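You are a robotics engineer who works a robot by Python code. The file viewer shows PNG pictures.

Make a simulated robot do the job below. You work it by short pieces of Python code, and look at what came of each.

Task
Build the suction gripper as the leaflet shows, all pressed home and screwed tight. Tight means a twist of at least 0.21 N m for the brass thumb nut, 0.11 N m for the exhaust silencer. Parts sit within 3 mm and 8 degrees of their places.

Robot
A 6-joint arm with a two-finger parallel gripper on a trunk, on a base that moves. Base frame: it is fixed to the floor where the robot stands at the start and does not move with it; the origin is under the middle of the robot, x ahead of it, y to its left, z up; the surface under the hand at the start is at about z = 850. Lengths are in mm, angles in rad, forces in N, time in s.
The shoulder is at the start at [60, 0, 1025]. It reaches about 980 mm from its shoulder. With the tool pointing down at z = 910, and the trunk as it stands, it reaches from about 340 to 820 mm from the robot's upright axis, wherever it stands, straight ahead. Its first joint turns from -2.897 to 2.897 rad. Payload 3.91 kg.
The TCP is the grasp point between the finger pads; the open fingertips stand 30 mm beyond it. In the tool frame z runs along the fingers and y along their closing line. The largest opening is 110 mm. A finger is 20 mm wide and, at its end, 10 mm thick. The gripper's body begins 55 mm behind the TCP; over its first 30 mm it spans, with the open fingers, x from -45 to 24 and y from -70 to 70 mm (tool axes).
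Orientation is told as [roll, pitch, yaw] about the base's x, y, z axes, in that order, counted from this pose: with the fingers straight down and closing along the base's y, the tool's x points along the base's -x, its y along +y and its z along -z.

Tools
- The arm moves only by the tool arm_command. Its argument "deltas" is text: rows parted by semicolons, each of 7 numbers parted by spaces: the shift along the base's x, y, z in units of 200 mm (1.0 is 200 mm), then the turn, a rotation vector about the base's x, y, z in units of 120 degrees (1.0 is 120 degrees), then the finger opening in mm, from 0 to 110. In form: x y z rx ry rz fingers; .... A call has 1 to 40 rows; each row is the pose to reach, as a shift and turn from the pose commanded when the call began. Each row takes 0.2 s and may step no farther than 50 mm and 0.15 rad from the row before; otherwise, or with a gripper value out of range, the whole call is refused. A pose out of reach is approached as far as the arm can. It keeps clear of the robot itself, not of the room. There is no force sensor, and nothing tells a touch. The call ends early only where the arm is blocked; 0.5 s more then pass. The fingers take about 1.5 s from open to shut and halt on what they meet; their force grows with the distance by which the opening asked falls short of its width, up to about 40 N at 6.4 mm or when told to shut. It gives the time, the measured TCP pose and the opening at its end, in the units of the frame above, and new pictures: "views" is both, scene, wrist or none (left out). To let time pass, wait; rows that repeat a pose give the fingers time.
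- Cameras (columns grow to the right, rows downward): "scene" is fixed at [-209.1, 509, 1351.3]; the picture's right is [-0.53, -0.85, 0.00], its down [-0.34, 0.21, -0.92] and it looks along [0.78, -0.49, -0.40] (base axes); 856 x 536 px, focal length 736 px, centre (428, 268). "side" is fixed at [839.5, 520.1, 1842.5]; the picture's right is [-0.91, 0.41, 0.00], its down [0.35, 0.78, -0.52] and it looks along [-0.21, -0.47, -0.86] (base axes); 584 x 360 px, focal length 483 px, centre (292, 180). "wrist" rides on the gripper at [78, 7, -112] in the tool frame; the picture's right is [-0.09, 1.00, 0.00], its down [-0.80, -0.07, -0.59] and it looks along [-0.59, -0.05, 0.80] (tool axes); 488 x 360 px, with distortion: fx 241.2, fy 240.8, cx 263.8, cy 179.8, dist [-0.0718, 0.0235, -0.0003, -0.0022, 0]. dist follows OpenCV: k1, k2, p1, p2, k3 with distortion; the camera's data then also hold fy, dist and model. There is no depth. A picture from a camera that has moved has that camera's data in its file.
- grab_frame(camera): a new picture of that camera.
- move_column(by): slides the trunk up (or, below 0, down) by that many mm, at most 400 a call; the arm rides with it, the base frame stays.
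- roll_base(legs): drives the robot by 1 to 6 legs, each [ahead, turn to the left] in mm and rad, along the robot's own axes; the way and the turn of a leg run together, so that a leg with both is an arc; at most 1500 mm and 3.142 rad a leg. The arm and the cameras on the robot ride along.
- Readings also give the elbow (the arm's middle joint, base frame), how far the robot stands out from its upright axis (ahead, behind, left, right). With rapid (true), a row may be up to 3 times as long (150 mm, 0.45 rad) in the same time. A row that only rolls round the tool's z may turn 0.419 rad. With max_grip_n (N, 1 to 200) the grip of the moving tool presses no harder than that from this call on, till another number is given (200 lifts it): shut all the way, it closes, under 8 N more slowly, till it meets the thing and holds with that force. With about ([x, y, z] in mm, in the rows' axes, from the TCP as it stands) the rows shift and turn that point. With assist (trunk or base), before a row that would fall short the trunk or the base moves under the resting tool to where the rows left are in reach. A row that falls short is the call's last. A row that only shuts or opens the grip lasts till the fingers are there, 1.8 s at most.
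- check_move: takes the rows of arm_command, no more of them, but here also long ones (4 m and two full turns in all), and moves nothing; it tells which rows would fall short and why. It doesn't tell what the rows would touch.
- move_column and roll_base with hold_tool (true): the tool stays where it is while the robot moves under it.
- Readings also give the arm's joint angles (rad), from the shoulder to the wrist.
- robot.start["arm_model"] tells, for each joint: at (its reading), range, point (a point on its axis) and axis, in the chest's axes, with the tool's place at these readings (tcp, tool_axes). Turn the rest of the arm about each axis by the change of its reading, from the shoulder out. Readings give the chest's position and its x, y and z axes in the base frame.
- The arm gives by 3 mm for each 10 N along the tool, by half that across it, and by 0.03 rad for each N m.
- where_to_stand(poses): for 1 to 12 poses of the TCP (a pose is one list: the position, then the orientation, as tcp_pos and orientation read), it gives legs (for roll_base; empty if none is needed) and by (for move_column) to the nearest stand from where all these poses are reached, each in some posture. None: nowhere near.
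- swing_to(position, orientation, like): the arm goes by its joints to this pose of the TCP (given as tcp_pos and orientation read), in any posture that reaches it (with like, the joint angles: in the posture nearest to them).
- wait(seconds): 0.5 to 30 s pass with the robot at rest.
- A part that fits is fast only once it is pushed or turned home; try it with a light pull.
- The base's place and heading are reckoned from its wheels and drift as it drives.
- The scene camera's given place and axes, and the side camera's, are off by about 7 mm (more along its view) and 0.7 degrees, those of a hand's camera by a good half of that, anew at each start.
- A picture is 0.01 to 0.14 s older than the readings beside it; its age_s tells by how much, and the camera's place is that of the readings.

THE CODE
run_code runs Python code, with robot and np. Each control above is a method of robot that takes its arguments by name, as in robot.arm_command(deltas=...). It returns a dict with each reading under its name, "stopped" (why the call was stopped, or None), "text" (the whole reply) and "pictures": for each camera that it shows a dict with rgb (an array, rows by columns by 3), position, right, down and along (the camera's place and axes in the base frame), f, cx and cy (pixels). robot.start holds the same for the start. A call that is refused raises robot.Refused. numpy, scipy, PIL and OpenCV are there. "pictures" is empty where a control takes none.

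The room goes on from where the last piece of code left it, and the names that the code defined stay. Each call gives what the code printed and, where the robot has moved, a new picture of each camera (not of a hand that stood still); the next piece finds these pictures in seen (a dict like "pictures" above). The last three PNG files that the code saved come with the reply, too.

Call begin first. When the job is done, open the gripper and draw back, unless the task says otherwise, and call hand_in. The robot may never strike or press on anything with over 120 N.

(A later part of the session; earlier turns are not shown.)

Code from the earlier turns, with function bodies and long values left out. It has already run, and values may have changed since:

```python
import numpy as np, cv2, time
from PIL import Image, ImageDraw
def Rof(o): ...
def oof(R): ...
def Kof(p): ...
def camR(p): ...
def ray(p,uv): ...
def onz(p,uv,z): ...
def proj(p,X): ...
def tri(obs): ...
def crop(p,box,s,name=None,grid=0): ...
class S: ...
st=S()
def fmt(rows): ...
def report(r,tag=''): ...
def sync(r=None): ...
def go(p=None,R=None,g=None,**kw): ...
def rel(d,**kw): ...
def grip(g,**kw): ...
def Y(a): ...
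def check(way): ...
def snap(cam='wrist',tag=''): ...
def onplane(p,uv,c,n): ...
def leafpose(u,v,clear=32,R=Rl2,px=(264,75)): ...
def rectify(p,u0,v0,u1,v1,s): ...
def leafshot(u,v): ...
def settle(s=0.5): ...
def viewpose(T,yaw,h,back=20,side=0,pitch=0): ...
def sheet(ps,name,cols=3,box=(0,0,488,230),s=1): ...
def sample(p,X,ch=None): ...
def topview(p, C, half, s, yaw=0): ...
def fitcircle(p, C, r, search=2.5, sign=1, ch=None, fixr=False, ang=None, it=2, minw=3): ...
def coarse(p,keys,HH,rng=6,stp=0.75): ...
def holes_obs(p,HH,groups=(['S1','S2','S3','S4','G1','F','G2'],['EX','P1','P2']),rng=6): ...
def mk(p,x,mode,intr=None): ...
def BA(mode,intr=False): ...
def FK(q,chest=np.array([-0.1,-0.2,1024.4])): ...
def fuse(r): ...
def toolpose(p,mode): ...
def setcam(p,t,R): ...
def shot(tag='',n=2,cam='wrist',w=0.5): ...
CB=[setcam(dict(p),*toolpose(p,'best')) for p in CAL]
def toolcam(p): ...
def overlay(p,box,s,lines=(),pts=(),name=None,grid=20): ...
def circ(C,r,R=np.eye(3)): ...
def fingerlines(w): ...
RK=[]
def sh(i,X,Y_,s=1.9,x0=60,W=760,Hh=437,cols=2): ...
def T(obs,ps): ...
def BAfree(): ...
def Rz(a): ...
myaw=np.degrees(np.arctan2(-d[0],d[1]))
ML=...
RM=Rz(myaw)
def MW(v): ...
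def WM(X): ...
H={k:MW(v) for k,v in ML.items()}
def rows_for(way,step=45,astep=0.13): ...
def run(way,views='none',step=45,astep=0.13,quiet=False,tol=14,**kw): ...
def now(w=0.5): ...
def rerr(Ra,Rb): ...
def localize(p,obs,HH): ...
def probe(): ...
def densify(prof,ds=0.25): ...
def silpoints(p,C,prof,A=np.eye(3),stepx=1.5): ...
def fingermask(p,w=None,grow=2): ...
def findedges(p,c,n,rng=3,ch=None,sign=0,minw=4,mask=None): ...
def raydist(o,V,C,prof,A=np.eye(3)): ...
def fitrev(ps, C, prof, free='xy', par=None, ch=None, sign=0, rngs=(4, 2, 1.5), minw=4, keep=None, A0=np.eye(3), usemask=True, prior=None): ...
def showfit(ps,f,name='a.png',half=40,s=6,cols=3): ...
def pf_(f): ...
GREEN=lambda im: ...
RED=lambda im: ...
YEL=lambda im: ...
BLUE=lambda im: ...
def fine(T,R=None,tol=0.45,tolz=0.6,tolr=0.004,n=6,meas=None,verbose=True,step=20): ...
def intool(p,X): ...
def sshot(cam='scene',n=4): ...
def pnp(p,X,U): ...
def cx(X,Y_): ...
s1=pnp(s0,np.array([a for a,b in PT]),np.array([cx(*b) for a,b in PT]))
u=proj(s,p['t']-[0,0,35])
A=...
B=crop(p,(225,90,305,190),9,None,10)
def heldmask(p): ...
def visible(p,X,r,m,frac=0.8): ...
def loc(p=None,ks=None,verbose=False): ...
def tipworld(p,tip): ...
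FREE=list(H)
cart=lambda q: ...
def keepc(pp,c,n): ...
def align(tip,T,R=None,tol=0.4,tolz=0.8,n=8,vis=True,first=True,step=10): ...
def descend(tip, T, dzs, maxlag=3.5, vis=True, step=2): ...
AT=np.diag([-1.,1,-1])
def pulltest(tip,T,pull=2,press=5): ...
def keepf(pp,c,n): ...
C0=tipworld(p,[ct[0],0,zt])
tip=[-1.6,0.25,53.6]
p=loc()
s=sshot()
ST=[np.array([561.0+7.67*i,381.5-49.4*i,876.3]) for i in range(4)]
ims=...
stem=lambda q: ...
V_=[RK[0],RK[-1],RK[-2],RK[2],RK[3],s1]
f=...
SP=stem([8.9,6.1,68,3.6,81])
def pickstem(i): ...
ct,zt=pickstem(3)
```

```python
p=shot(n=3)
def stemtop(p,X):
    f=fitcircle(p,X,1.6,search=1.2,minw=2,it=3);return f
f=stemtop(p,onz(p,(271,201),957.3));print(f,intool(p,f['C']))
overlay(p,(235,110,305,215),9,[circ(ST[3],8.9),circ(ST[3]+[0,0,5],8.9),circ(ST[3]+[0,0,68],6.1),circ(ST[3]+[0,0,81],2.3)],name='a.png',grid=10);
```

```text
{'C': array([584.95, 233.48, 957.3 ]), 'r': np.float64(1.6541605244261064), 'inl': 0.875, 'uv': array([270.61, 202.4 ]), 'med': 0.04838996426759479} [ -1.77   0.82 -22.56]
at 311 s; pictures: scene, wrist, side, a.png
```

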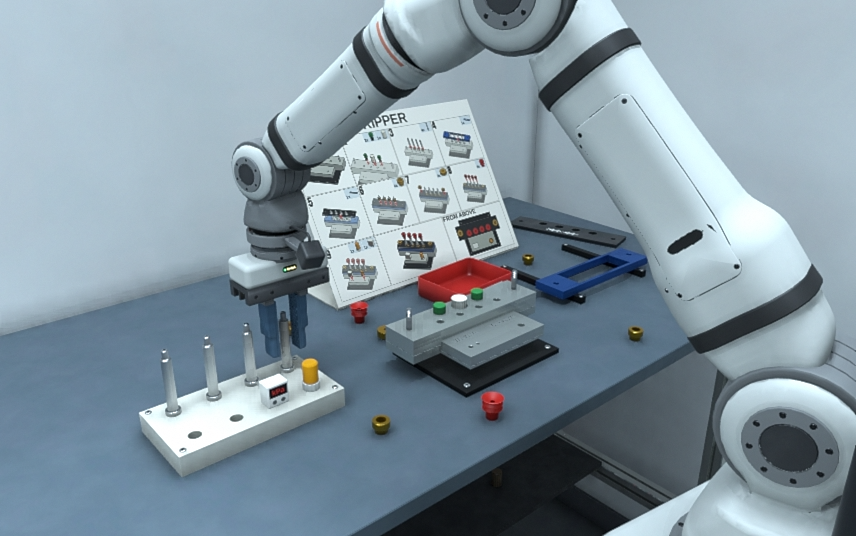

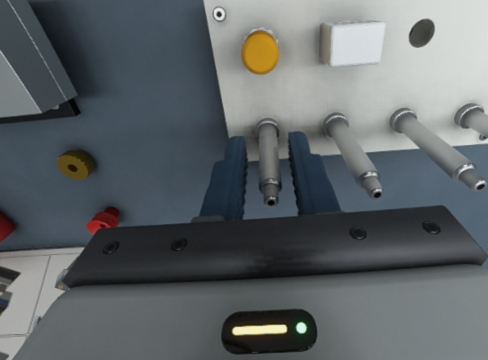

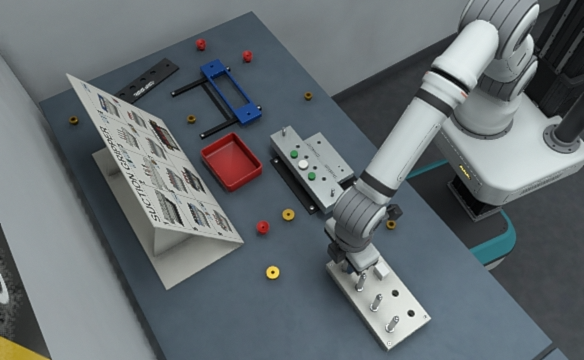

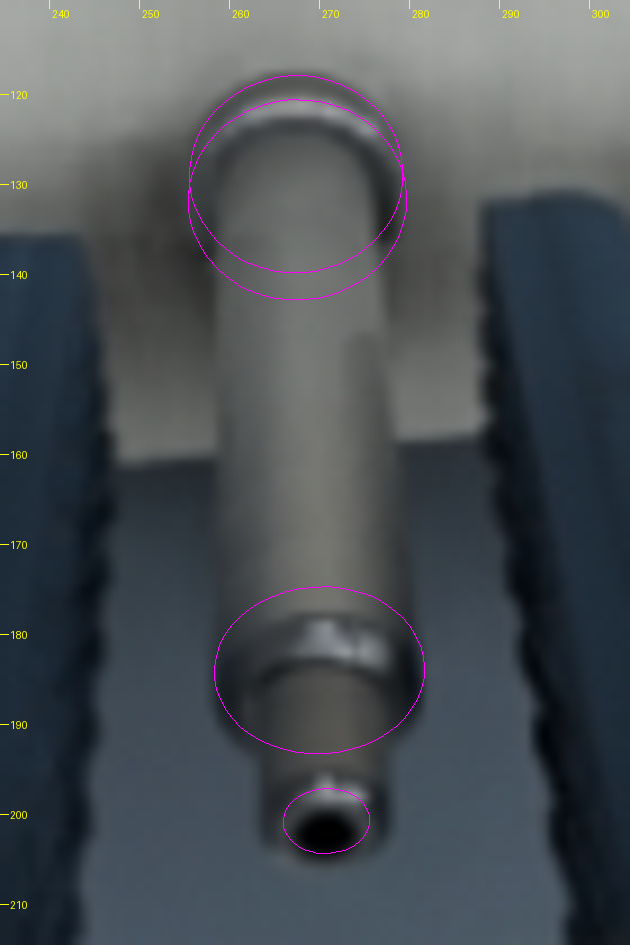

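```python
ct=intool(p,ST[3]);print(ct)
grip(0);p=shot();zt=p['t'][2]-876.3;print(p['g'],zt)
rel([0,0,26],step=4);print('lag',now()[0]-st.p)
go([st.p[0],st.p[1],1050],step=30,quiet=True)
go([470,130,1050]);go([440,110,990],step=25)
p=shot(n=3);s=sshot();C0=tipworld(p,[ct[0],0,zt])
u=proj(s,C0);A=overlay(s,(u[0]-30,u[1]-40,u[0]+30,u[1]+30),12,[circ(C0,8.9),circ(C0-[0,0,14],4.5)],grid=10);B=overlay(p,(235,95,295,165),12,[circ(C0,8.9),circ(C0-[0,0,14],4.5)],grid=10)
Image.fromarray(np.hstack([np.array(A),np.array(B)])).save('a.png')
```

```text
[-1.11  0.97 58.45]
 t 311.6 tcp [583.4, 233.4, 932.7] o [0.001, 0.006, 0.154] g 11.0 err [-0.5 -0.1 -1.6] rerr [0. 6. 0.] 
11.0 57.677066701899435
 t 313.8 tcp [585.1, 232.5, 959.3] o [-0.001, 0.006, 0.154] g 11.0 err [ 1.2 -1.  -1. ] rerr [-2.  6.  0.] 
lag [ 0.31 -0.99 -1.13]
 t 316.8 tcp [472.0, 127.3, 1049.6] o [0.001, 0.002, 0.155] g 11.0 err [ 2.  -2.7 -0.4] rerr [1. 2. 1.] 
 t 317.9 tcp [440.2, 107.6, 991.5] o [0.001, 0.002, 0.155] g 11.0 err [ 0.2 -2.4  1.5] rerr [1. 2. 1.]
at 318 s; pictures: scene, wrist, side, a.png
```

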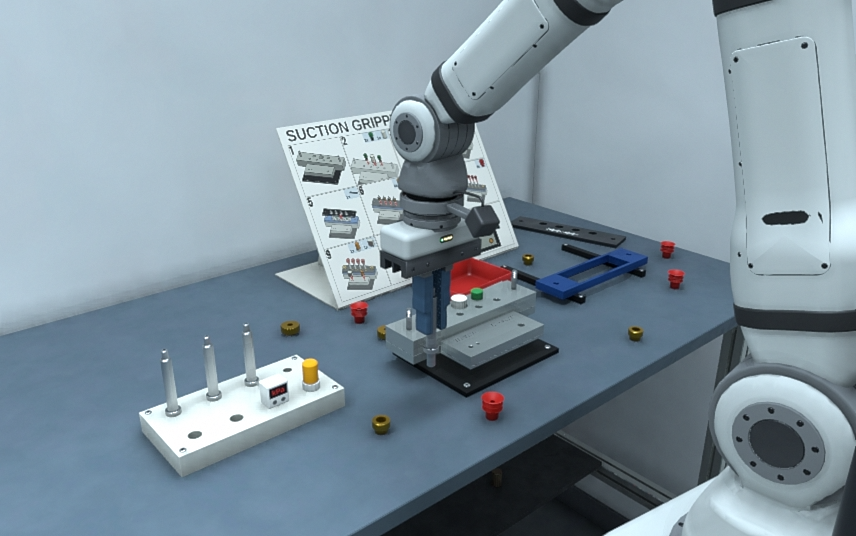

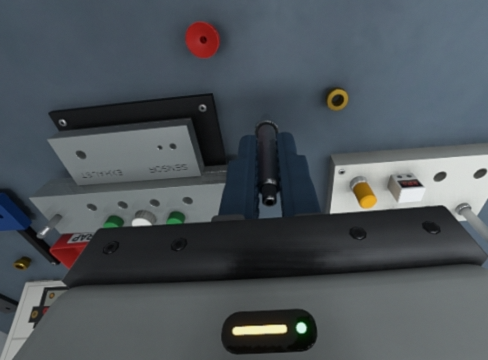

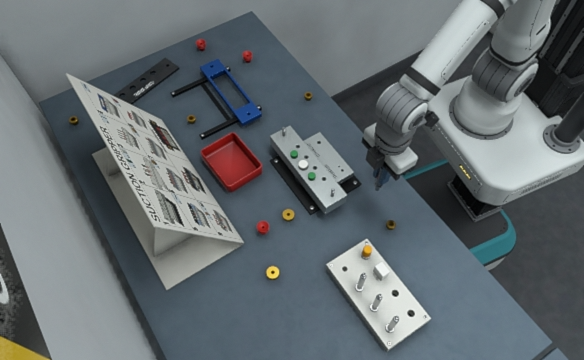

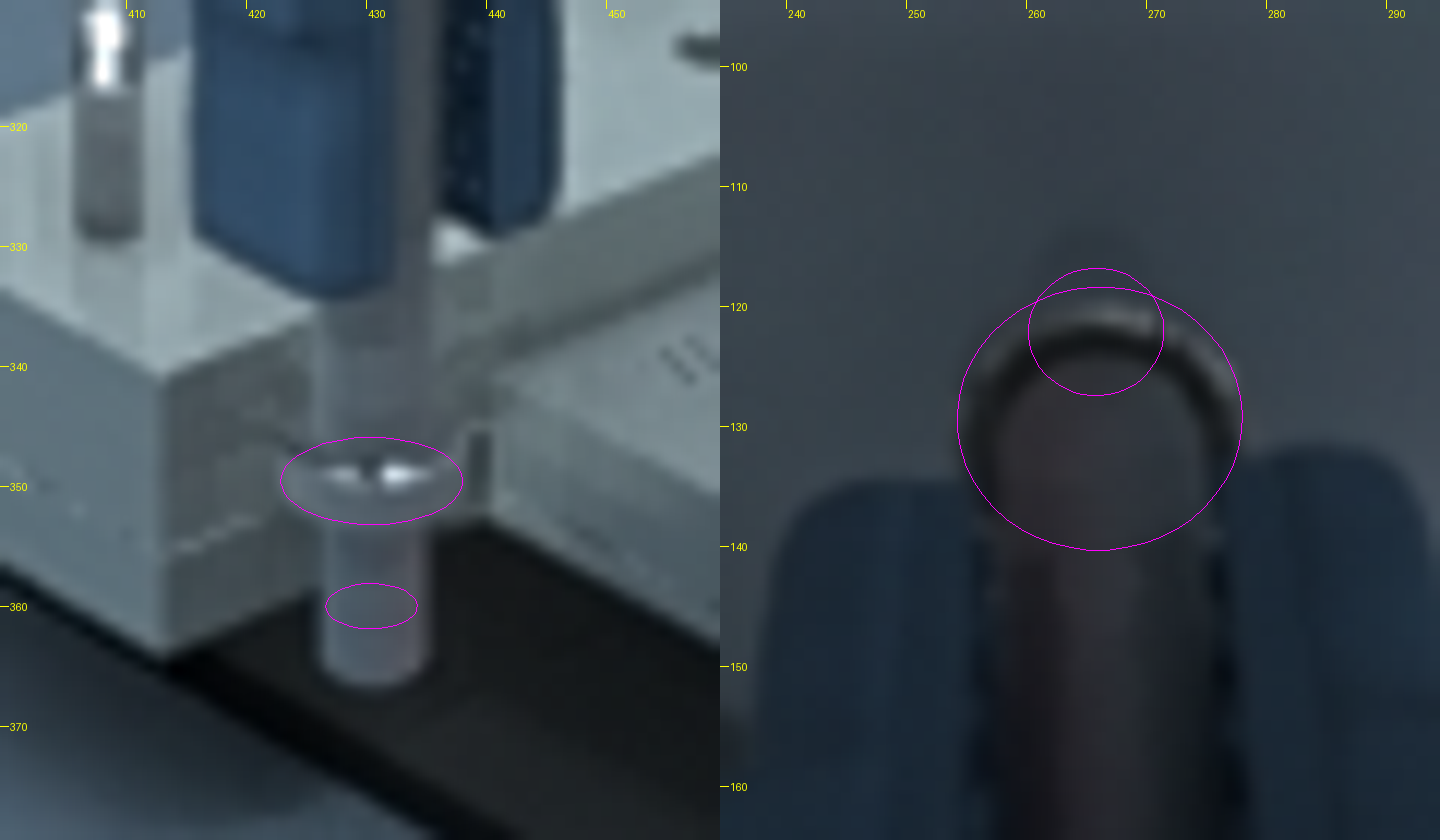

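```python
spig=lambda q:[(q[0]-.8,-q[1]),(q[0],-q[1]+.8),(q[0],0),(8.9,0),(8.9,4.5),(6.1,5),(6.1,30)]
def keeps(pp,c,n):
    return (n[:,1]<.3)&(c[:,1]<126) if pp['cam']=='wrist' else c[:,1]>proj(pp,C0)[1]+5
f=fitrev([s],C0,spig,'xy',[5,20],keep=keeps,rngs=(2,1.5),prior=np.array([.05,.05,.01,.01]));pf_(f)
go([440,110,1040]);go(MW([-40,-20,130]));go(MW([-45,-10,92]),step=15)
st.held=([ct[0],0,zt],AT,spig([5,20])+[(6.1,68),(3.6,82)])
p=loc(shot(n=3),verbose=True);s=sshot();C0=tipworld(p,[ct[0],0,zt])
f=fitrev([p,s],C0,spig,'xyab',[5,20],keep=keeps,rngs=(2,1.5,1.5),minw=2,prior=np.array([.02,.02,.3,.3,.01,.01]));pf_(f)
print(intool(p,f['C']),intool(p,f['C']+f['A']@[0,0,-f['par'][1]]))
ft=stemtop(p,tipworld(p,[ct[0],0,zt-82]));print(intool(p,ft['C']))
showfit([p,s],f,half=30,s=11);
```

```text
C [440.37 107.68 934.6 ] tilt [0. 0.] par [ 5.21 20.41] n 19 inl 1.0 med 0.05
 t 319.3 tcp [439.2, 107.5, 1039.4] o [0.001, 0.002, 0.155] g 11.0 err [-0.8 -2.5 -0.6] rerr [1. 2. 1.] 
 t 320.6 tcp [509.3, -47.2, 1043.2] o [0.001, 0.002, 0.155] g 11.0 err [ 1.7 -0.7  1.4] rerr [1. 2. 1.] 
 t 321.6 tcp [500.8, -40.2, 1006.1] o [0.001, 0.002, 0.155] g 11.0 err [-0.3 -2.8  2.3] rerr [1. 2. 1.] 
loc ['S1', 'EX', 'P2', 'P1'] [ 0.73  0.07 -0.37  0.13 -0.04 -0.62] 0.06913858979027042
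C [501.37 -39.99 948.39] tilt [-1.06 -1.38] par [ 5.01 20.13] n 40 inl 0.78 med 0.15
[-0.31  0.14 57.68] [-0.38  0.07 77.81]
[ -0.39   0.3  -24.32]
at 322 s; pictures: scene, wrist, side, a.png
```

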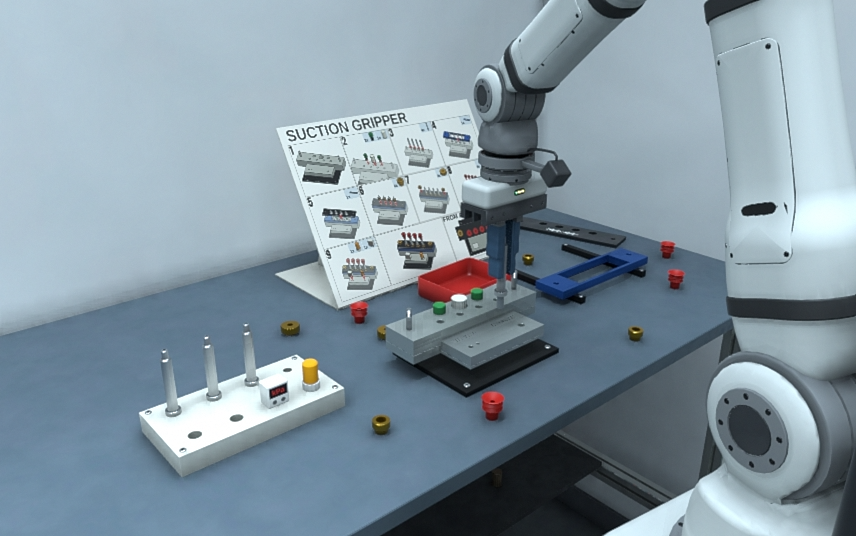

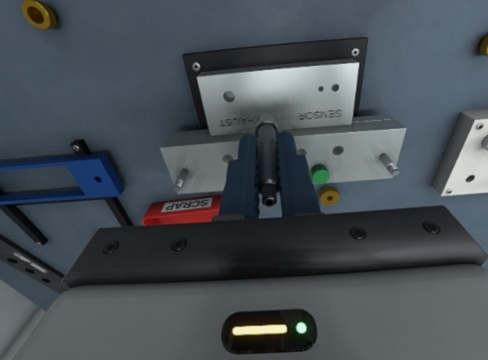

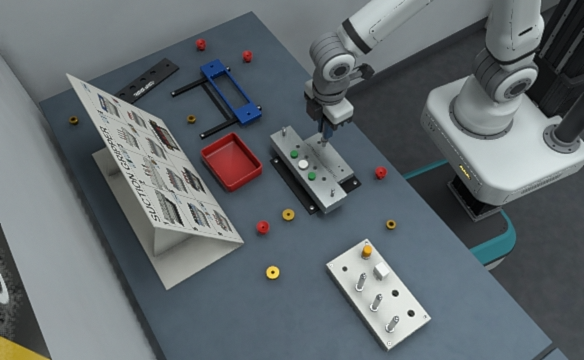

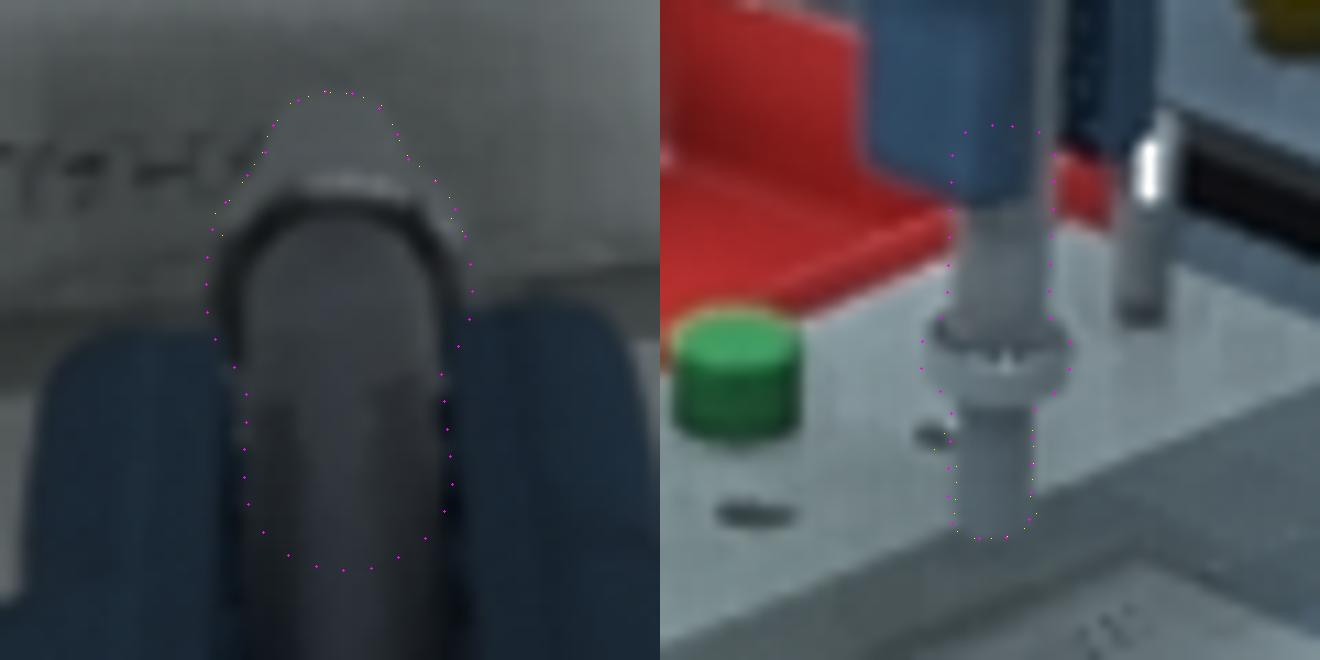

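```python
def start_in(tip,T,R=None,hover=2.0,depth=3,tries=5,tol=.3,lagmax=2.8,dz=1.5):
    tip=np.array(tip,float);R=st.R if R is None else R
    for k in range(tries):
        t,Rm=align(tip,T+[0,0,hover],R,tol=tol)
        lag0=t[2]-st.p[2];e=t+Rm@tip-T
        for j in range(12):
            c=-0.5*e*(np.hypot(*e[:2])>.3 and e[2]>0.6);c[2]=-dz
            rel(c,quiet=True);p=loc();e=tipworld(p,tip)-T;lag=p['t'][2]-st.p[2]-lag0
            print('  tip rel',RM.T@e,'lag %.1f'%lag)
            if e[2]<-depth: return True
            if lag>lagmax: break
        print('  stuck, lifting');rel([0,0,lag+2],quiet=True)
    return False
def press_home(tip,T,full,maxlag=8,n=14):
    for j in range(n):
        e=tipworld(st.pic,tip)-T;rem=e[2]+full
        ok=descend(tip,T,[float(np.clip(rem-2,2,5))],maxlag=maxlag)
        if not ok: break
    return tipworld(st.pic,tip)[2]-T[2]
tip=[-.35,.1,77.8]
go(MW([-45,-10,110]));go(MW([0,-54,100]),step=20)
ok=start_in(tip,H['S4'],Y(myaw))
if ok: print(press_home(tip,H['S4'],20))
```

```text
t 322.7 tcp [501.3, -39.3, 1025.1] o [0.001, 0.002, 0.155] g 11.0 err [ 0.2 -1.9  3.3] rerr [1. 2. 1.] 
 t 323.8 tcp [552.5, -75.6, 1012.9] o [0.003, 0.003, 0.152] g 11.0 err [ 0.1 -1.6  1.1] rerr [ 3.  3. -2.] 
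align 1 tip err [0.24 0.08 0.12] rot [ 1.2  2.  -1.1]
  tip rel [-0.9   0.02  0.24] lag -0.4
  tip rel [-0.36  0.01 -0.94] lag -0.1
  tip rel [-0.13  0.   -2.78] lag -0.4
  tip rel [ 0.12  0.31 -4.8 ] lag -0.9
  tip rel [  0.22   0.29 -10.85] lag -1.8 read z 979.6 g 11.0 rot [ 0.  2. -0.]
  tip rel [  0.05   0.26 -15.  ] lag -1.0 read z 975.6 g 11.0 rot [-2. -2. -0.]
  tip rel [ -0.01   0.2  -18.05] lag -1.0 read z 972.2 g 11.0 rot [-2. -2. -1.]
  tip rel [  0.01   0.21 -19.83] lag -0.8 read z 970.9 g 11.0 rot [-2. -4. -1.]
  tip rel [  0.02   0.23 -19.91] lag 1.1 read z 970.3 g 11.0 rot [-2. -3. -1.]
  tip rel [  0.04   0.25 -19.97] lag 3.0 read z 969.6 g 11.0 rot [-2. -4. -1.]
  tip rel [  0.08   0.28 -20.09] lag 4.9 read z 969.2 g 11.0 rot [-2. -3. -1.]
  tip rel [  0.07   0.28 -20.18] lag 6.8 read z 968.7 g 11.0 rot [-3. -2. -0.]
  tip rel [  0.04   0.33 -20.23] lag 8.8 read z 968.6 g 11.0 rot [-2.  2. -0.]
-20.226026927917815
at 340 s; pictures: scene, wrist, side
```

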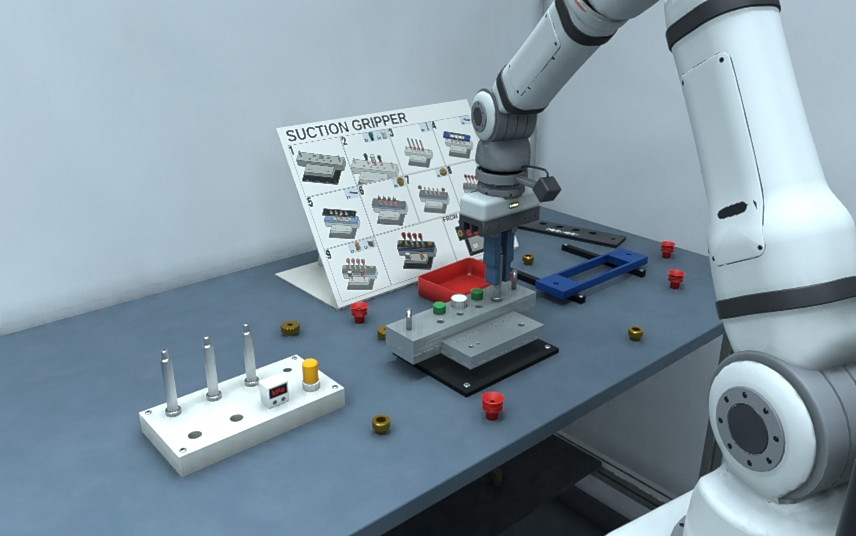

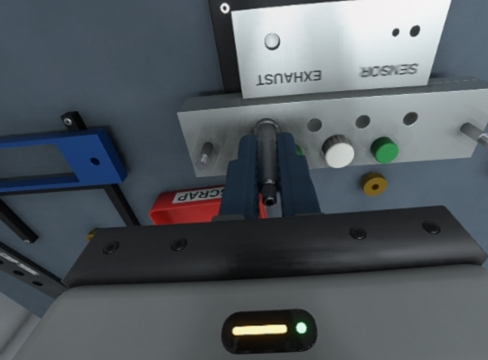

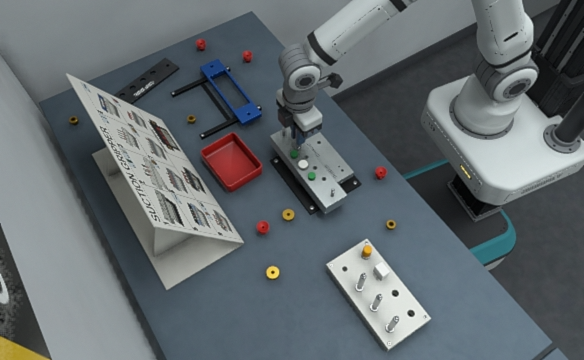

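```python
def unload(target=0.3):
    lag=st.pic['t'][2]-st.p[2];rel([0,0,lag-target],step=3,quiet=True,tol=25)
def finish_stem(k):
    unload(0);grip(19,quiet=True);st.held=None;FREE.remove(k)
    rel([0,0,70],step=10,quiet=True)
finish_stem('S4')
def pickstem(i):
    c=ST[i]
    go([st.p[0],st.p[1],max(st.p[2],1045)],g=24,quiet=True);go([c[0],c[1],1030],Y(myaw),quiet=True)
    fine([c[0],c[1],997],tol=1,tolz=2,tolr=.004,n=3)
    fine([c[0],c[1],876.3+58],tol=.7,tolz=1,tolr=.005,n=4,step=15)
    p=shot();ft=stemtop(p,c+[0,0,82]);ct=intool(p,ft['C']);print(ct,ft['r'],ft['inl'])
    assert np.hypot(*ct[:2])<2.2
    grip(0,quiet=True);p=shot();zt=p['t'][2]-876.3;print(p['g'],zt)
    rel([0,0,28],step=4,quiet=True);print('lag',now()[0]-st.p)
    go([st.p[0],st.p[1],1055],step=30,quiet=True)
    return ct,zt
def measure_stem(ct,zt):
    global C0
    go(MW([-50,90,145]),quiet=True);go(MW([-50,10,140]),quiet=True);go(MW([-45,0,92]),step=15,quiet=True)
    st.held=([ct[0],0,zt],AT,spig([5,20])+[(6.1,68),(3.6,82)])
    p=loc(shot(n=3),verbose=True);s=sshot()
    ft=stemtop(p,tipworld(p,[ct[0],0,zt-82]));tt=intool(p,ft['C']);C0=tipworld(p,[tt[0],0,zt])
    f=fitrev([p,s],C0,spig([5,20.1]),'xy',keep=keeps,rngs=(1.6,1.5),minw=2,prior=np.array([.02,.02]));pf_(f)
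    tip=intool(p,f['C']+f['A']@[0,0,-20.1]);print('top',tt,'tip',tip)
    showfit([p,s],f,half=30,s=8);return tip,tt
ct,zt=pickstem(2)
tip,tt=measure_stem(ct,zt)
```

```text
fine 1 at [575.32 282.9  996.19] err [-0.89 -0.02 -0.81] rot [-1.2  2.  -0.6]
fine 4 at [575.7  283.63 934.59] err [-0.52  0.71  0.29] rot [-0.6  0.9 -0.6]
[ -0.45  -0.69 -23.67] 1.6356965727180293 0.8333333333333334
10.8 58.73022528366323
lag [-0.22 -0.2   0.1 ]
loc ['S1', 'EX', 'P2', 'P1'] [-0.08 -0.05 -0.51  0.19  0.03 -0.76] 0.1207961346585993
C [497.01 -27.23 944.58] tilt [0. 0.] par [] n 40 inl 0.55 med 0.26
top [  0.12   0.6  -23.27] tip [ 0.24 -0.14 78.83]
at 364 s; pictures: scene, wrist, side, a.png
```

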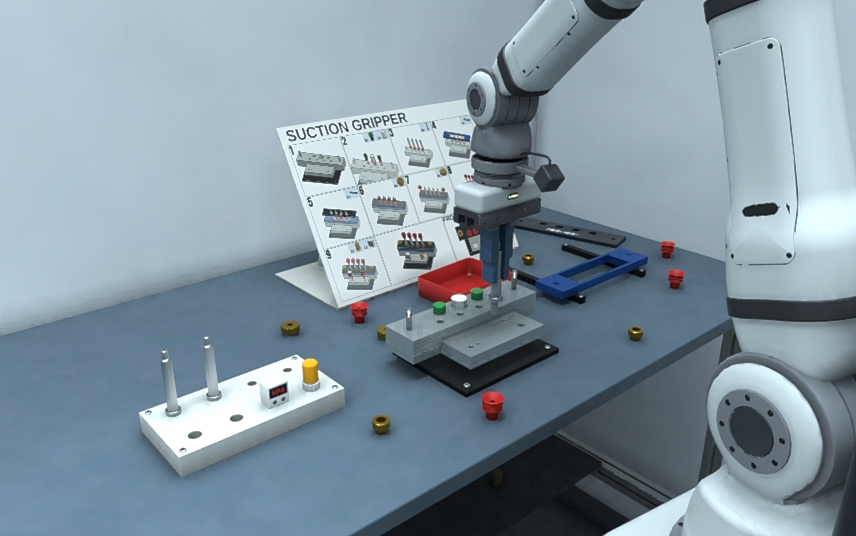

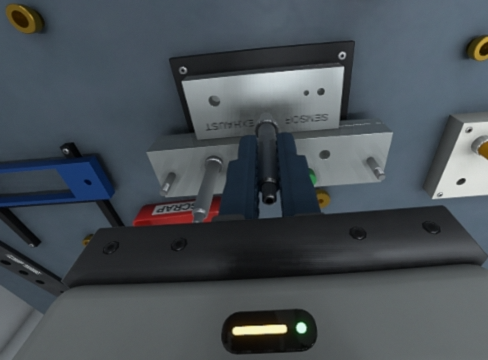

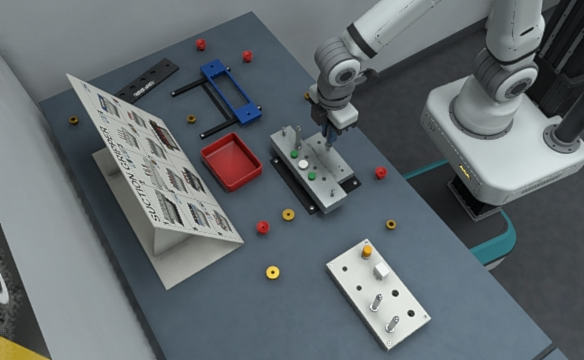

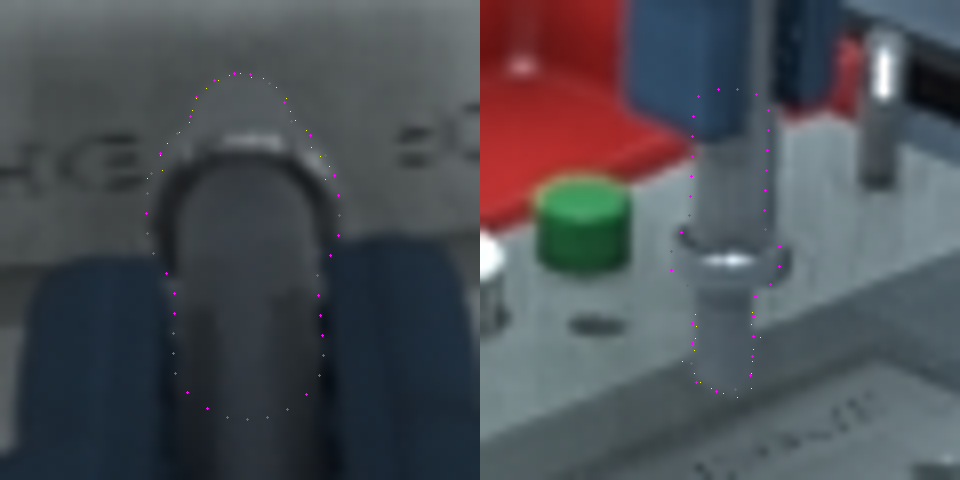

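```python
def placestem(k,tip):
    y=ML[k][1]
    go(MW([-45,y,104]),step=20,quiet=True);go(MW([0,y,100]),step=15,quiet=True)
    ok=start_in(tip,H[k],Y(myaw))
    assert ok
    d=press_home(tip,H[k],20,maxlag=6);print('depth',d);assert d<-19.2
    finish_stem(k)
placestem('S3',tip)
ct,zt=pickstem(1)
tip,tt=measure_stem(ct,zt)
```

```text
align 8 tip err [-0.32  0.   -0.06] rot [ 0.3  1.2 -1.6]
  tip rel [ 0.69 -0.62  0.32] lag -0.1
  tip rel [ 0.53 -0.49 -0.94] lag 0.1
  tip rel [ 0.19 -0.64 -3.53] lag -1.0
  tip rel [-0.06 -0.09 -7.85] lag -0.4 read z 983.4 g 10.8 rot [-1.  0. -2.]
  tip rel [ -0.09  -0.63 -13.38] lag -0.9 read z 977.9 g 10.8 rot [ 1.  0. -1.]
  tip rel [  0.43  -0.54 -18.2 ] lag -1.1 read z 972.5 g 10.8 rot [-0.  2. -1.]
  tip rel [  0.42  -0.52 -19.61] lag -0.5 read z 971.6 g 10.8 rot [-0.  2. -1.]
  tip rel [  0.45  -0.53 -19.94] lag 1.2 read z 971.5 g 10.8 rot [-1.  1. -1.]
  tip rel [  0.42  -0.52 -20.03] lag 3.1 read z 970.6 g 10.8 rot [ 1.  3. -2.]
  tip rel [  0.44  -0.53 -20.03] lag 5.1 read z 970.6 g 10.8 rot [ 1.  3. -1.]
  tip rel [  0.5   -0.54 -20.05] lag 7.1 read z 970.6 g 10.8 rot [-0.  1. -1.]
depth -20.052229610205927
fine 3 at [567.83 333.34 996.65] err [-0.47  0.89 -0.35] rot [ 0.  -8.  -0.5]
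fine 4 at [568.39 333.04 934.7 ] err [0.1 0.6 0.4] rot [ 4.1 -0.6 -0.7]
[ -1.01  -0.48 -23.6 ] 1.6493103217471643 0.8333333333333334
11.2 58.915065667655654
lag [1.27 1.02 1.52]
loc ['S1', 'EX', 'P2', 'P1'] [ 0.65 -0.72 -0.91  0.13 -0.03 -0.72] 0.14206994110725057
C [499.69 -27.26 944.32] tilt [0. 0.] par [] n 38 inl 0.58 med 0.23
top [ -1.37   0.08 -23.08] tip [-0.01 -0.16 79.01]
at 414 s; pictures: scene, wrist, side, a.png
```

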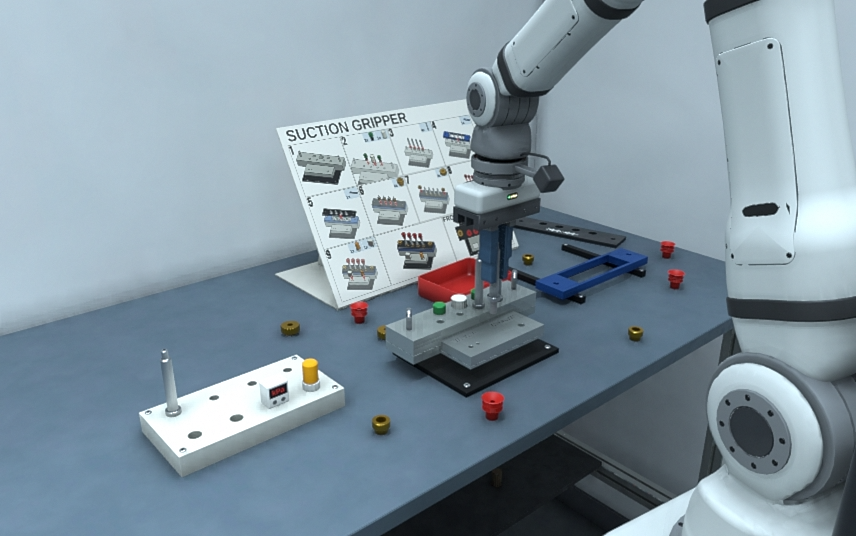

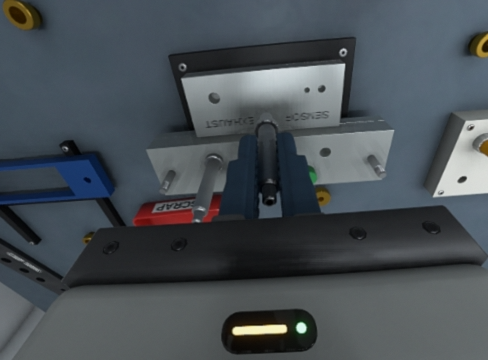

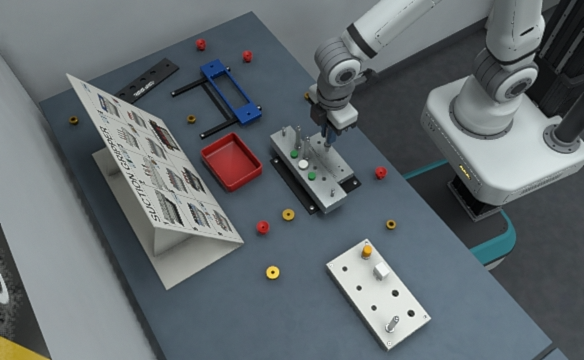

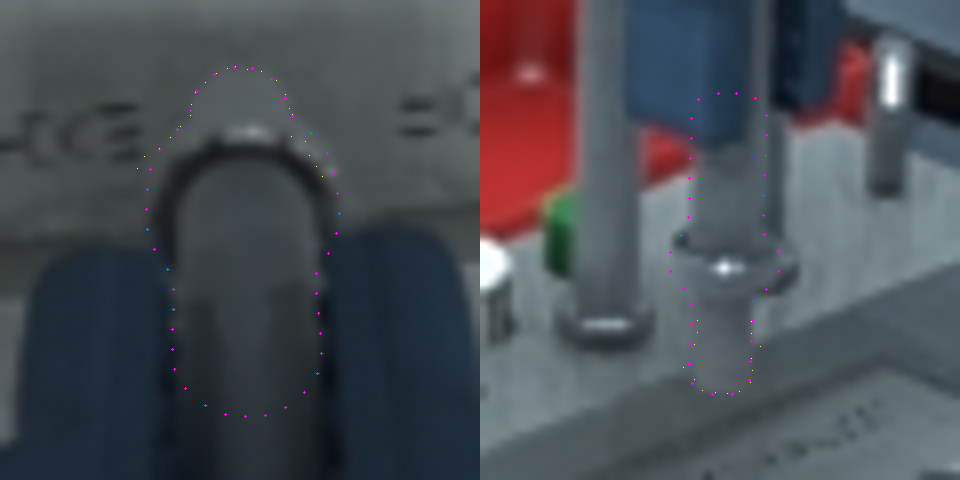

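```python
placestem('S2',tip)
ct,zt=pickstem(0)
tip,tt=measure_stem(ct,zt)
```

```text
align 4 tip err [ 0.1   0.17 -0.63] rot [ 4.   0.3 -1.1]
  tip rel [-0.39 -0.64 -0.07] lag 0.1
  tip rel [-0.14 -0.66 -0.7 ] lag 0.9
  tip rel [ 0.19 -0.43 -2.17] lag 1.0
  tip rel [ 0.22 -0.47 -3.54] lag 1.1
  tip rel [  0.04  -0.27 -10.18] lag -1.2 read z 981.1 g 11.2 rot [ 4.  0. -2.]
  tip rel [  0.15   0.09 -15.07] lag -1.1 read z 976.4 g 11.2 rot [ 4.  0. -2.]
  tip rel [  0.11  -0.05 -18.9 ] lag -2.0 read z 973.2 g 11.2 rot [-0. -7. -2.]
  tip rel [  0.09  -0.07 -20.31] lag -1.4 read z 971.3 g 11.2 rot [ 1. -3. -3.]
  tip rel [  0.15  -0.06 -20.3 ] lag 0.6 read z 971.5 g 11.2 rot [ 4. -7. -2.]
  tip rel [  0.15  -0.08 -20.41] lag 2.5 read z 971.4 g 11.2 rot [ 1. -5. -2.]
  tip rel [  0.16  -0.09 -20.34] lag 4.6 read z 971.0 g 11.2 rot [ 1. -6. -3.]
  tip rel [  0.17  -0.09 -20.48] lag 6.5 read z 970.4 g 11.2 rot [ 1. -5. -3.]
depth -20.475318581490228
fine 3 at [560.18 382.24 996.95] err [-0.33  0.45 -0.05] rot [-1.7 -0.4  7.6]
fine 3 at [560.7  382.41 934.38] err [0.2  0.62 0.08] rot [-1.9  1.3 -1.2]
[  0.38  -0.31 -23.88] 1.6254676294411972 0.8125
11.0 57.642068322323894
lag [1.43 0.93 0.78]
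loc ['S1', 'EX', 'P2', 'P1'] [-0.15  0.13 -0.28  0.18 -0.03 -0.35] 0.09383012213525144
C [499.09 -28.   947.86] tilt [0. 0.] par [] n 39 inl 0.46 med 0.38
top [  1.19   0.64 -24.36] tip [ 0.74  0.04 77.74]
at 460 s; pictures: scene, wrist, side, a.png
```

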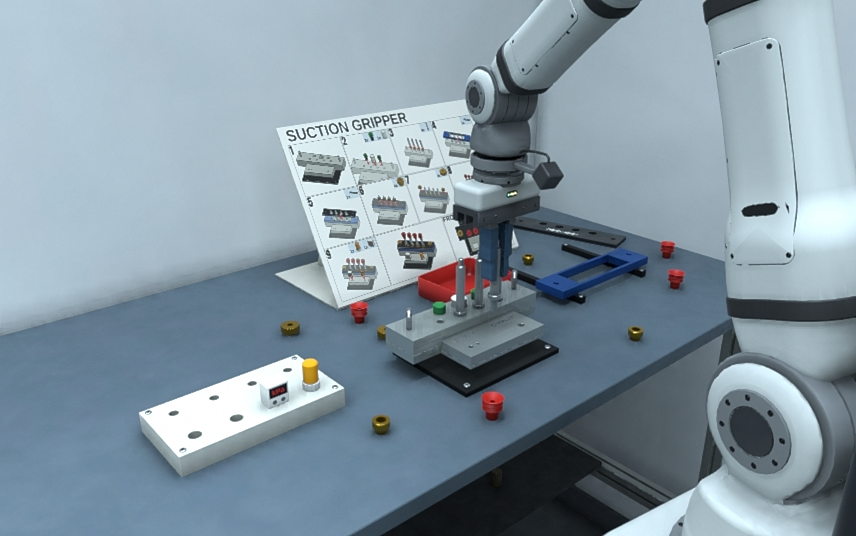

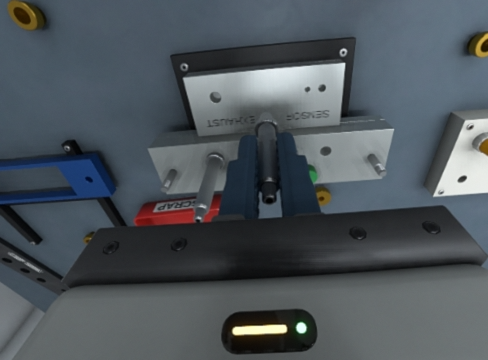

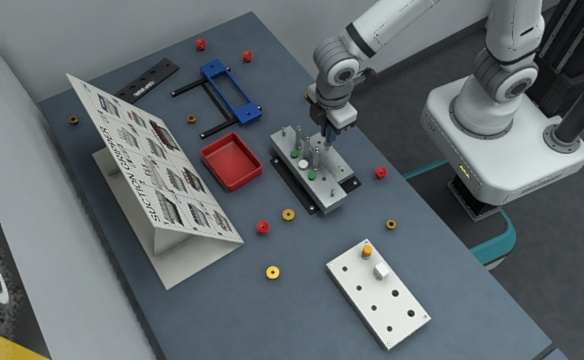

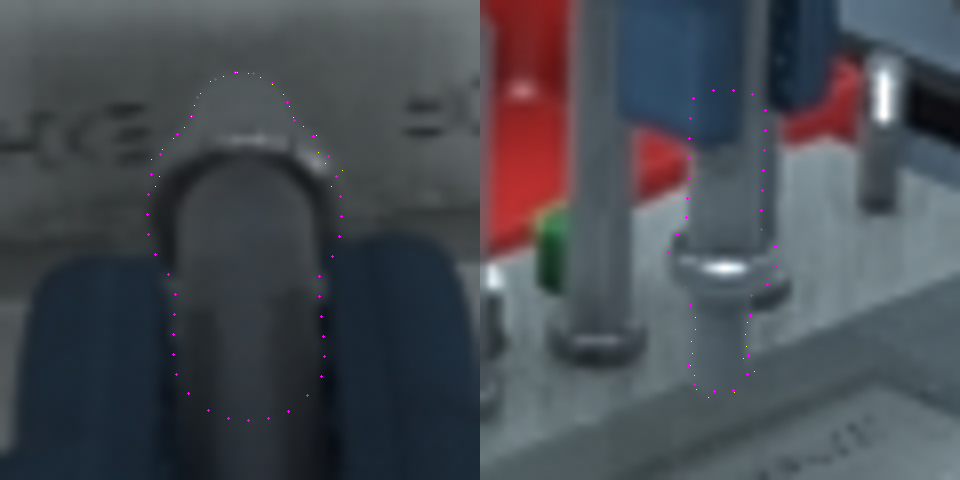

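```python
placestem('S1',tip)
go(st.p+[0,0,20],g=110);settle(1)
MV=[]
for v,ya in [([20,0,150],0),([20,60,150],0),([20,-60,150],0),([0,-30,150],80),([0,30,150],-80)]:
    go(MW(v),Y(myaw+ya),quiet=True);MV.append(loc(shot()))
sheet(MV+[sshot()],'a.png')
go(MW([20,-60,150]),Y(myaw))
FV=[]
for t,ya in [([560,-300,1040],0),([600,-300,1000],0),([580,-380,1000],0),([700,-440,1060],-20)]:
    go(t,Y(ya));FV.append(shot())
sheet(FV,'b.png',2,(60,0,460,230),1.9)
```

```text
align 8 tip err [-0.03 -0.13  0.23] rot [-0.9  0.9 -2.7]
  tip rel [-0.54 -0.87  0.92] lag 0.2
  tip rel [-0.54 -0.15 -0.66] lag 0.1
  tip rel [-0.13 -0.19 -2.82] lag -0.5
  tip rel [-0.03 -0.15 -4.01] lag -0.2
  tip rel [-0.31 -0.4  -8.77] lag 0.2 read z 981.3 g 11.1 rot [ 1.  0. -2.]
  tip rel [ -0.35  -0.04 -12.85] lag 1.2 read z 977.2 g 11.1 rot [-1.  1. -3.]
  tip rel [ -0.24   0.04 -18.99] lag 0.0 read z 971.1 g 11.1 rot [-1.  1. -3.]
  tip rel [ -0.27   0.   -19.83] lag 1.2 read z 970.4 g 11.1 rot [-1. -3. -3.]
  tip rel [ -0.37   0.04 -19.77] lag 3.2 read z 970.7 g 11.1 rot [-1. -1. -2.]
  tip rel [ -0.35   0.06 -19.74] lag 5.3 read z 971.1 g 11.1 rot [-1. -1. -2.]
  tip rel [ -0.34   0.05 -19.87] lag 7.1 read z 970.6 g 11.1 rot [-1. -0. -2.]
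depth -19.867321384453476
 t 488.4 tcp [536.8, 34.0, 1059.1] o [-0.001, 0.0, 0.152] g 93.7 err [ 0.1  0.7 -0.6] rerr [-1. -0. -2.] 
loc ['EX'] [-0.47 -0.62  0.01 -0.09  0.07  0.01] 0.008840740529344695
loc [] None None
 t 504.6 tcp [573.0, -77.6, 1062.6] o [-0.001, -0.001, 0.157] g 110.0 err [-0.  -0.8  0.8] rerr [-1. -1.  3.] 
 t 506.1 tcp [561.0, -302.1, 1038.4] o [0.004, -0.004, 0.004] g 110.0 err [ 1.  -2.1 -1.6] rerr [ 4. -4.  4.] 
 t 507.4 tcp [598.7, -303.0, 1000.2] o [0.002, -0.002, 0.004] g 110.0 err [-1.3 -3.   0.2] rerr [ 2. -2.  4.] 
 t 508.7 tcp [579.0, -381.0, 1001.6] o [0.004, -0.004, 0.004] g 110.0 err [-1.  -1.   1.6] rerr [ 4. -4.  4.] 
EXTRA ['out of reach, approached as far as the arm can: row 3 (row 3: the arm is stretched; short by 3.0 mm and 0.0 rad)']
!! t 510.5 tcp [667.2, -423.9, 1044.6] o [0.001, 0.001, -0.253] g 110.0 err [-32.8  16.1 -15.4] rerr [ 1.  1. 96.] 
t: 510.5
tcp_pos: [667.2, -423.9, 1044.6]
orientation: [0.001, 0.001, -0.253]
grip_width: 110.0
joint angles: [0.611, 1.164, 0.0, 0.234, 0.0, 1.744, -0.356]
elbow: [373.1, -220.6, 1149.6]
out of reach, approached as far as the arm can: row 3 (row 3: the arm is stretched; short by 3.0 mm and 0.0 rad)
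joints allow a turn about the tool's z of: [3.316, -2.618]
trunk travel left (down, up): [-450.0, 160.0]
robot x, y, heading: [0.8, -1.2, 0.001]
stands out: [721.0, 260.0, 263.0, 495.0]
chest position: [1.0, 0.7, 1025.1]
chest axes: [[1.0, 0.0, -0.0003], [0.0, 1.0, 0.0002], [0.0003, -0.0002, 1.0]]
Traceback (most recent call last):
  File "code51", line 11, in <module>
    go(t,Y(ya));FV.append(shot())
    ~~^^^^^^^^^
RuntimeError: stopped: None
at 510 s; pictures: scene, wrist, side, a.png
```

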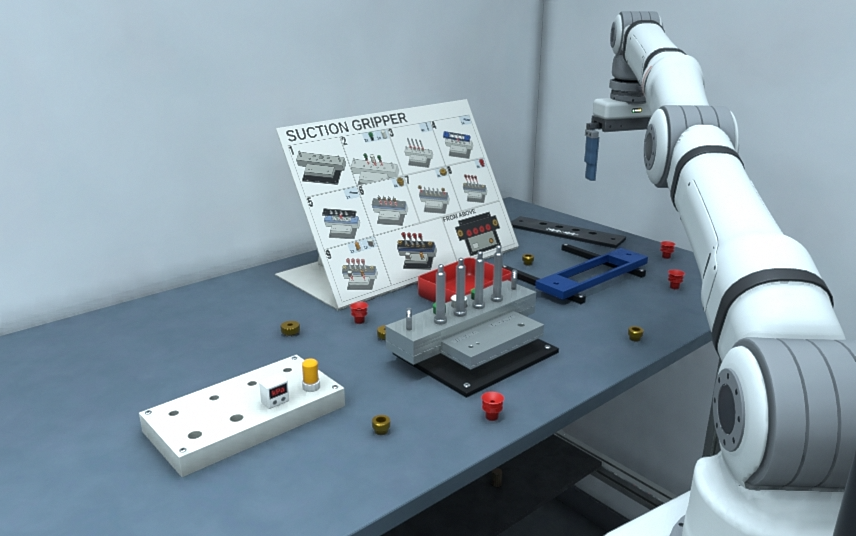

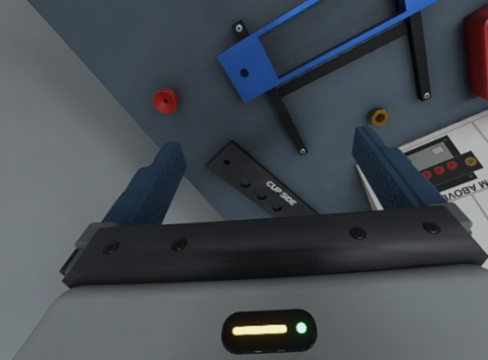

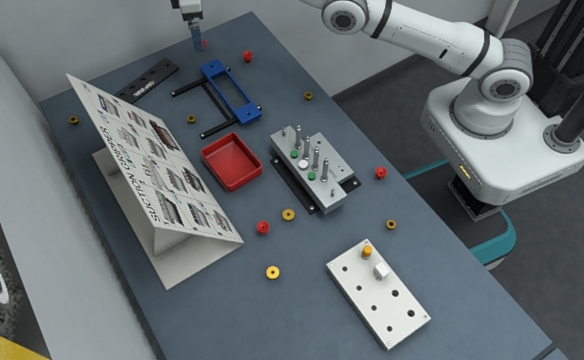

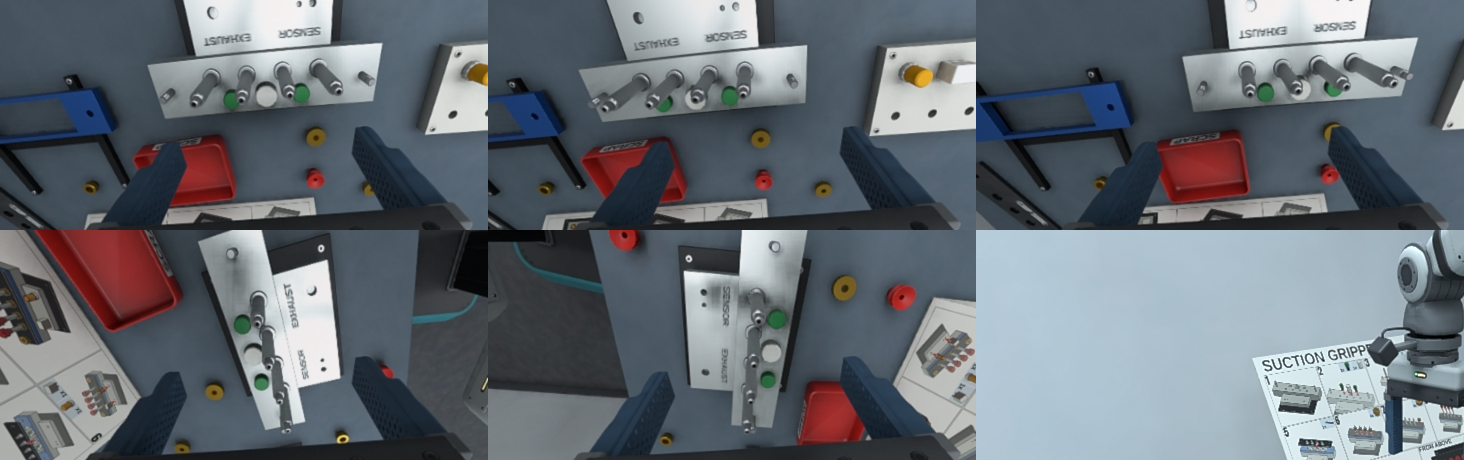

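```python
FV.append(shot())
go([560,-330,1030],Y(0))
for t,ya in [([600,-260,990],-70),([600,-330,990],70)]:
    go(t,Y(ya));FV.append(shot())
sheet(FV,'b.png',2,(60,0,460,230),1.9)
ims=[topview(p,MW([10,0,0]),(35,125),5.5,myaw) for p in (CB[0],CB[7])]
Image.fromarray(np.vstack(ims)).save('a.png')
```

```text
t 512.6 tcp [561.5, -331.3, 1028.1] o [-0.002, -0.002, 0.0] g 110.0 err [ 1.5 -1.3 -1.9] rerr [-2. -2. -0.] 
 t 514.9 tcp [599.0, -260.4, 989.6] o [-0.003, -0.005, -1.225] g 110.0 err [-1.  -0.4 -0.4] rerr [-6.  1. -3.] 
 t 519.6 tcp [598.3, -330.5, 990.4] o [0.0, -0.009, 1.22] g 110.0 err [-1.7 -0.5  0.4] rerr [ 8. -3. -2.]
at 520 s; pictures: scene, wrist, side, b.png, a.png
```

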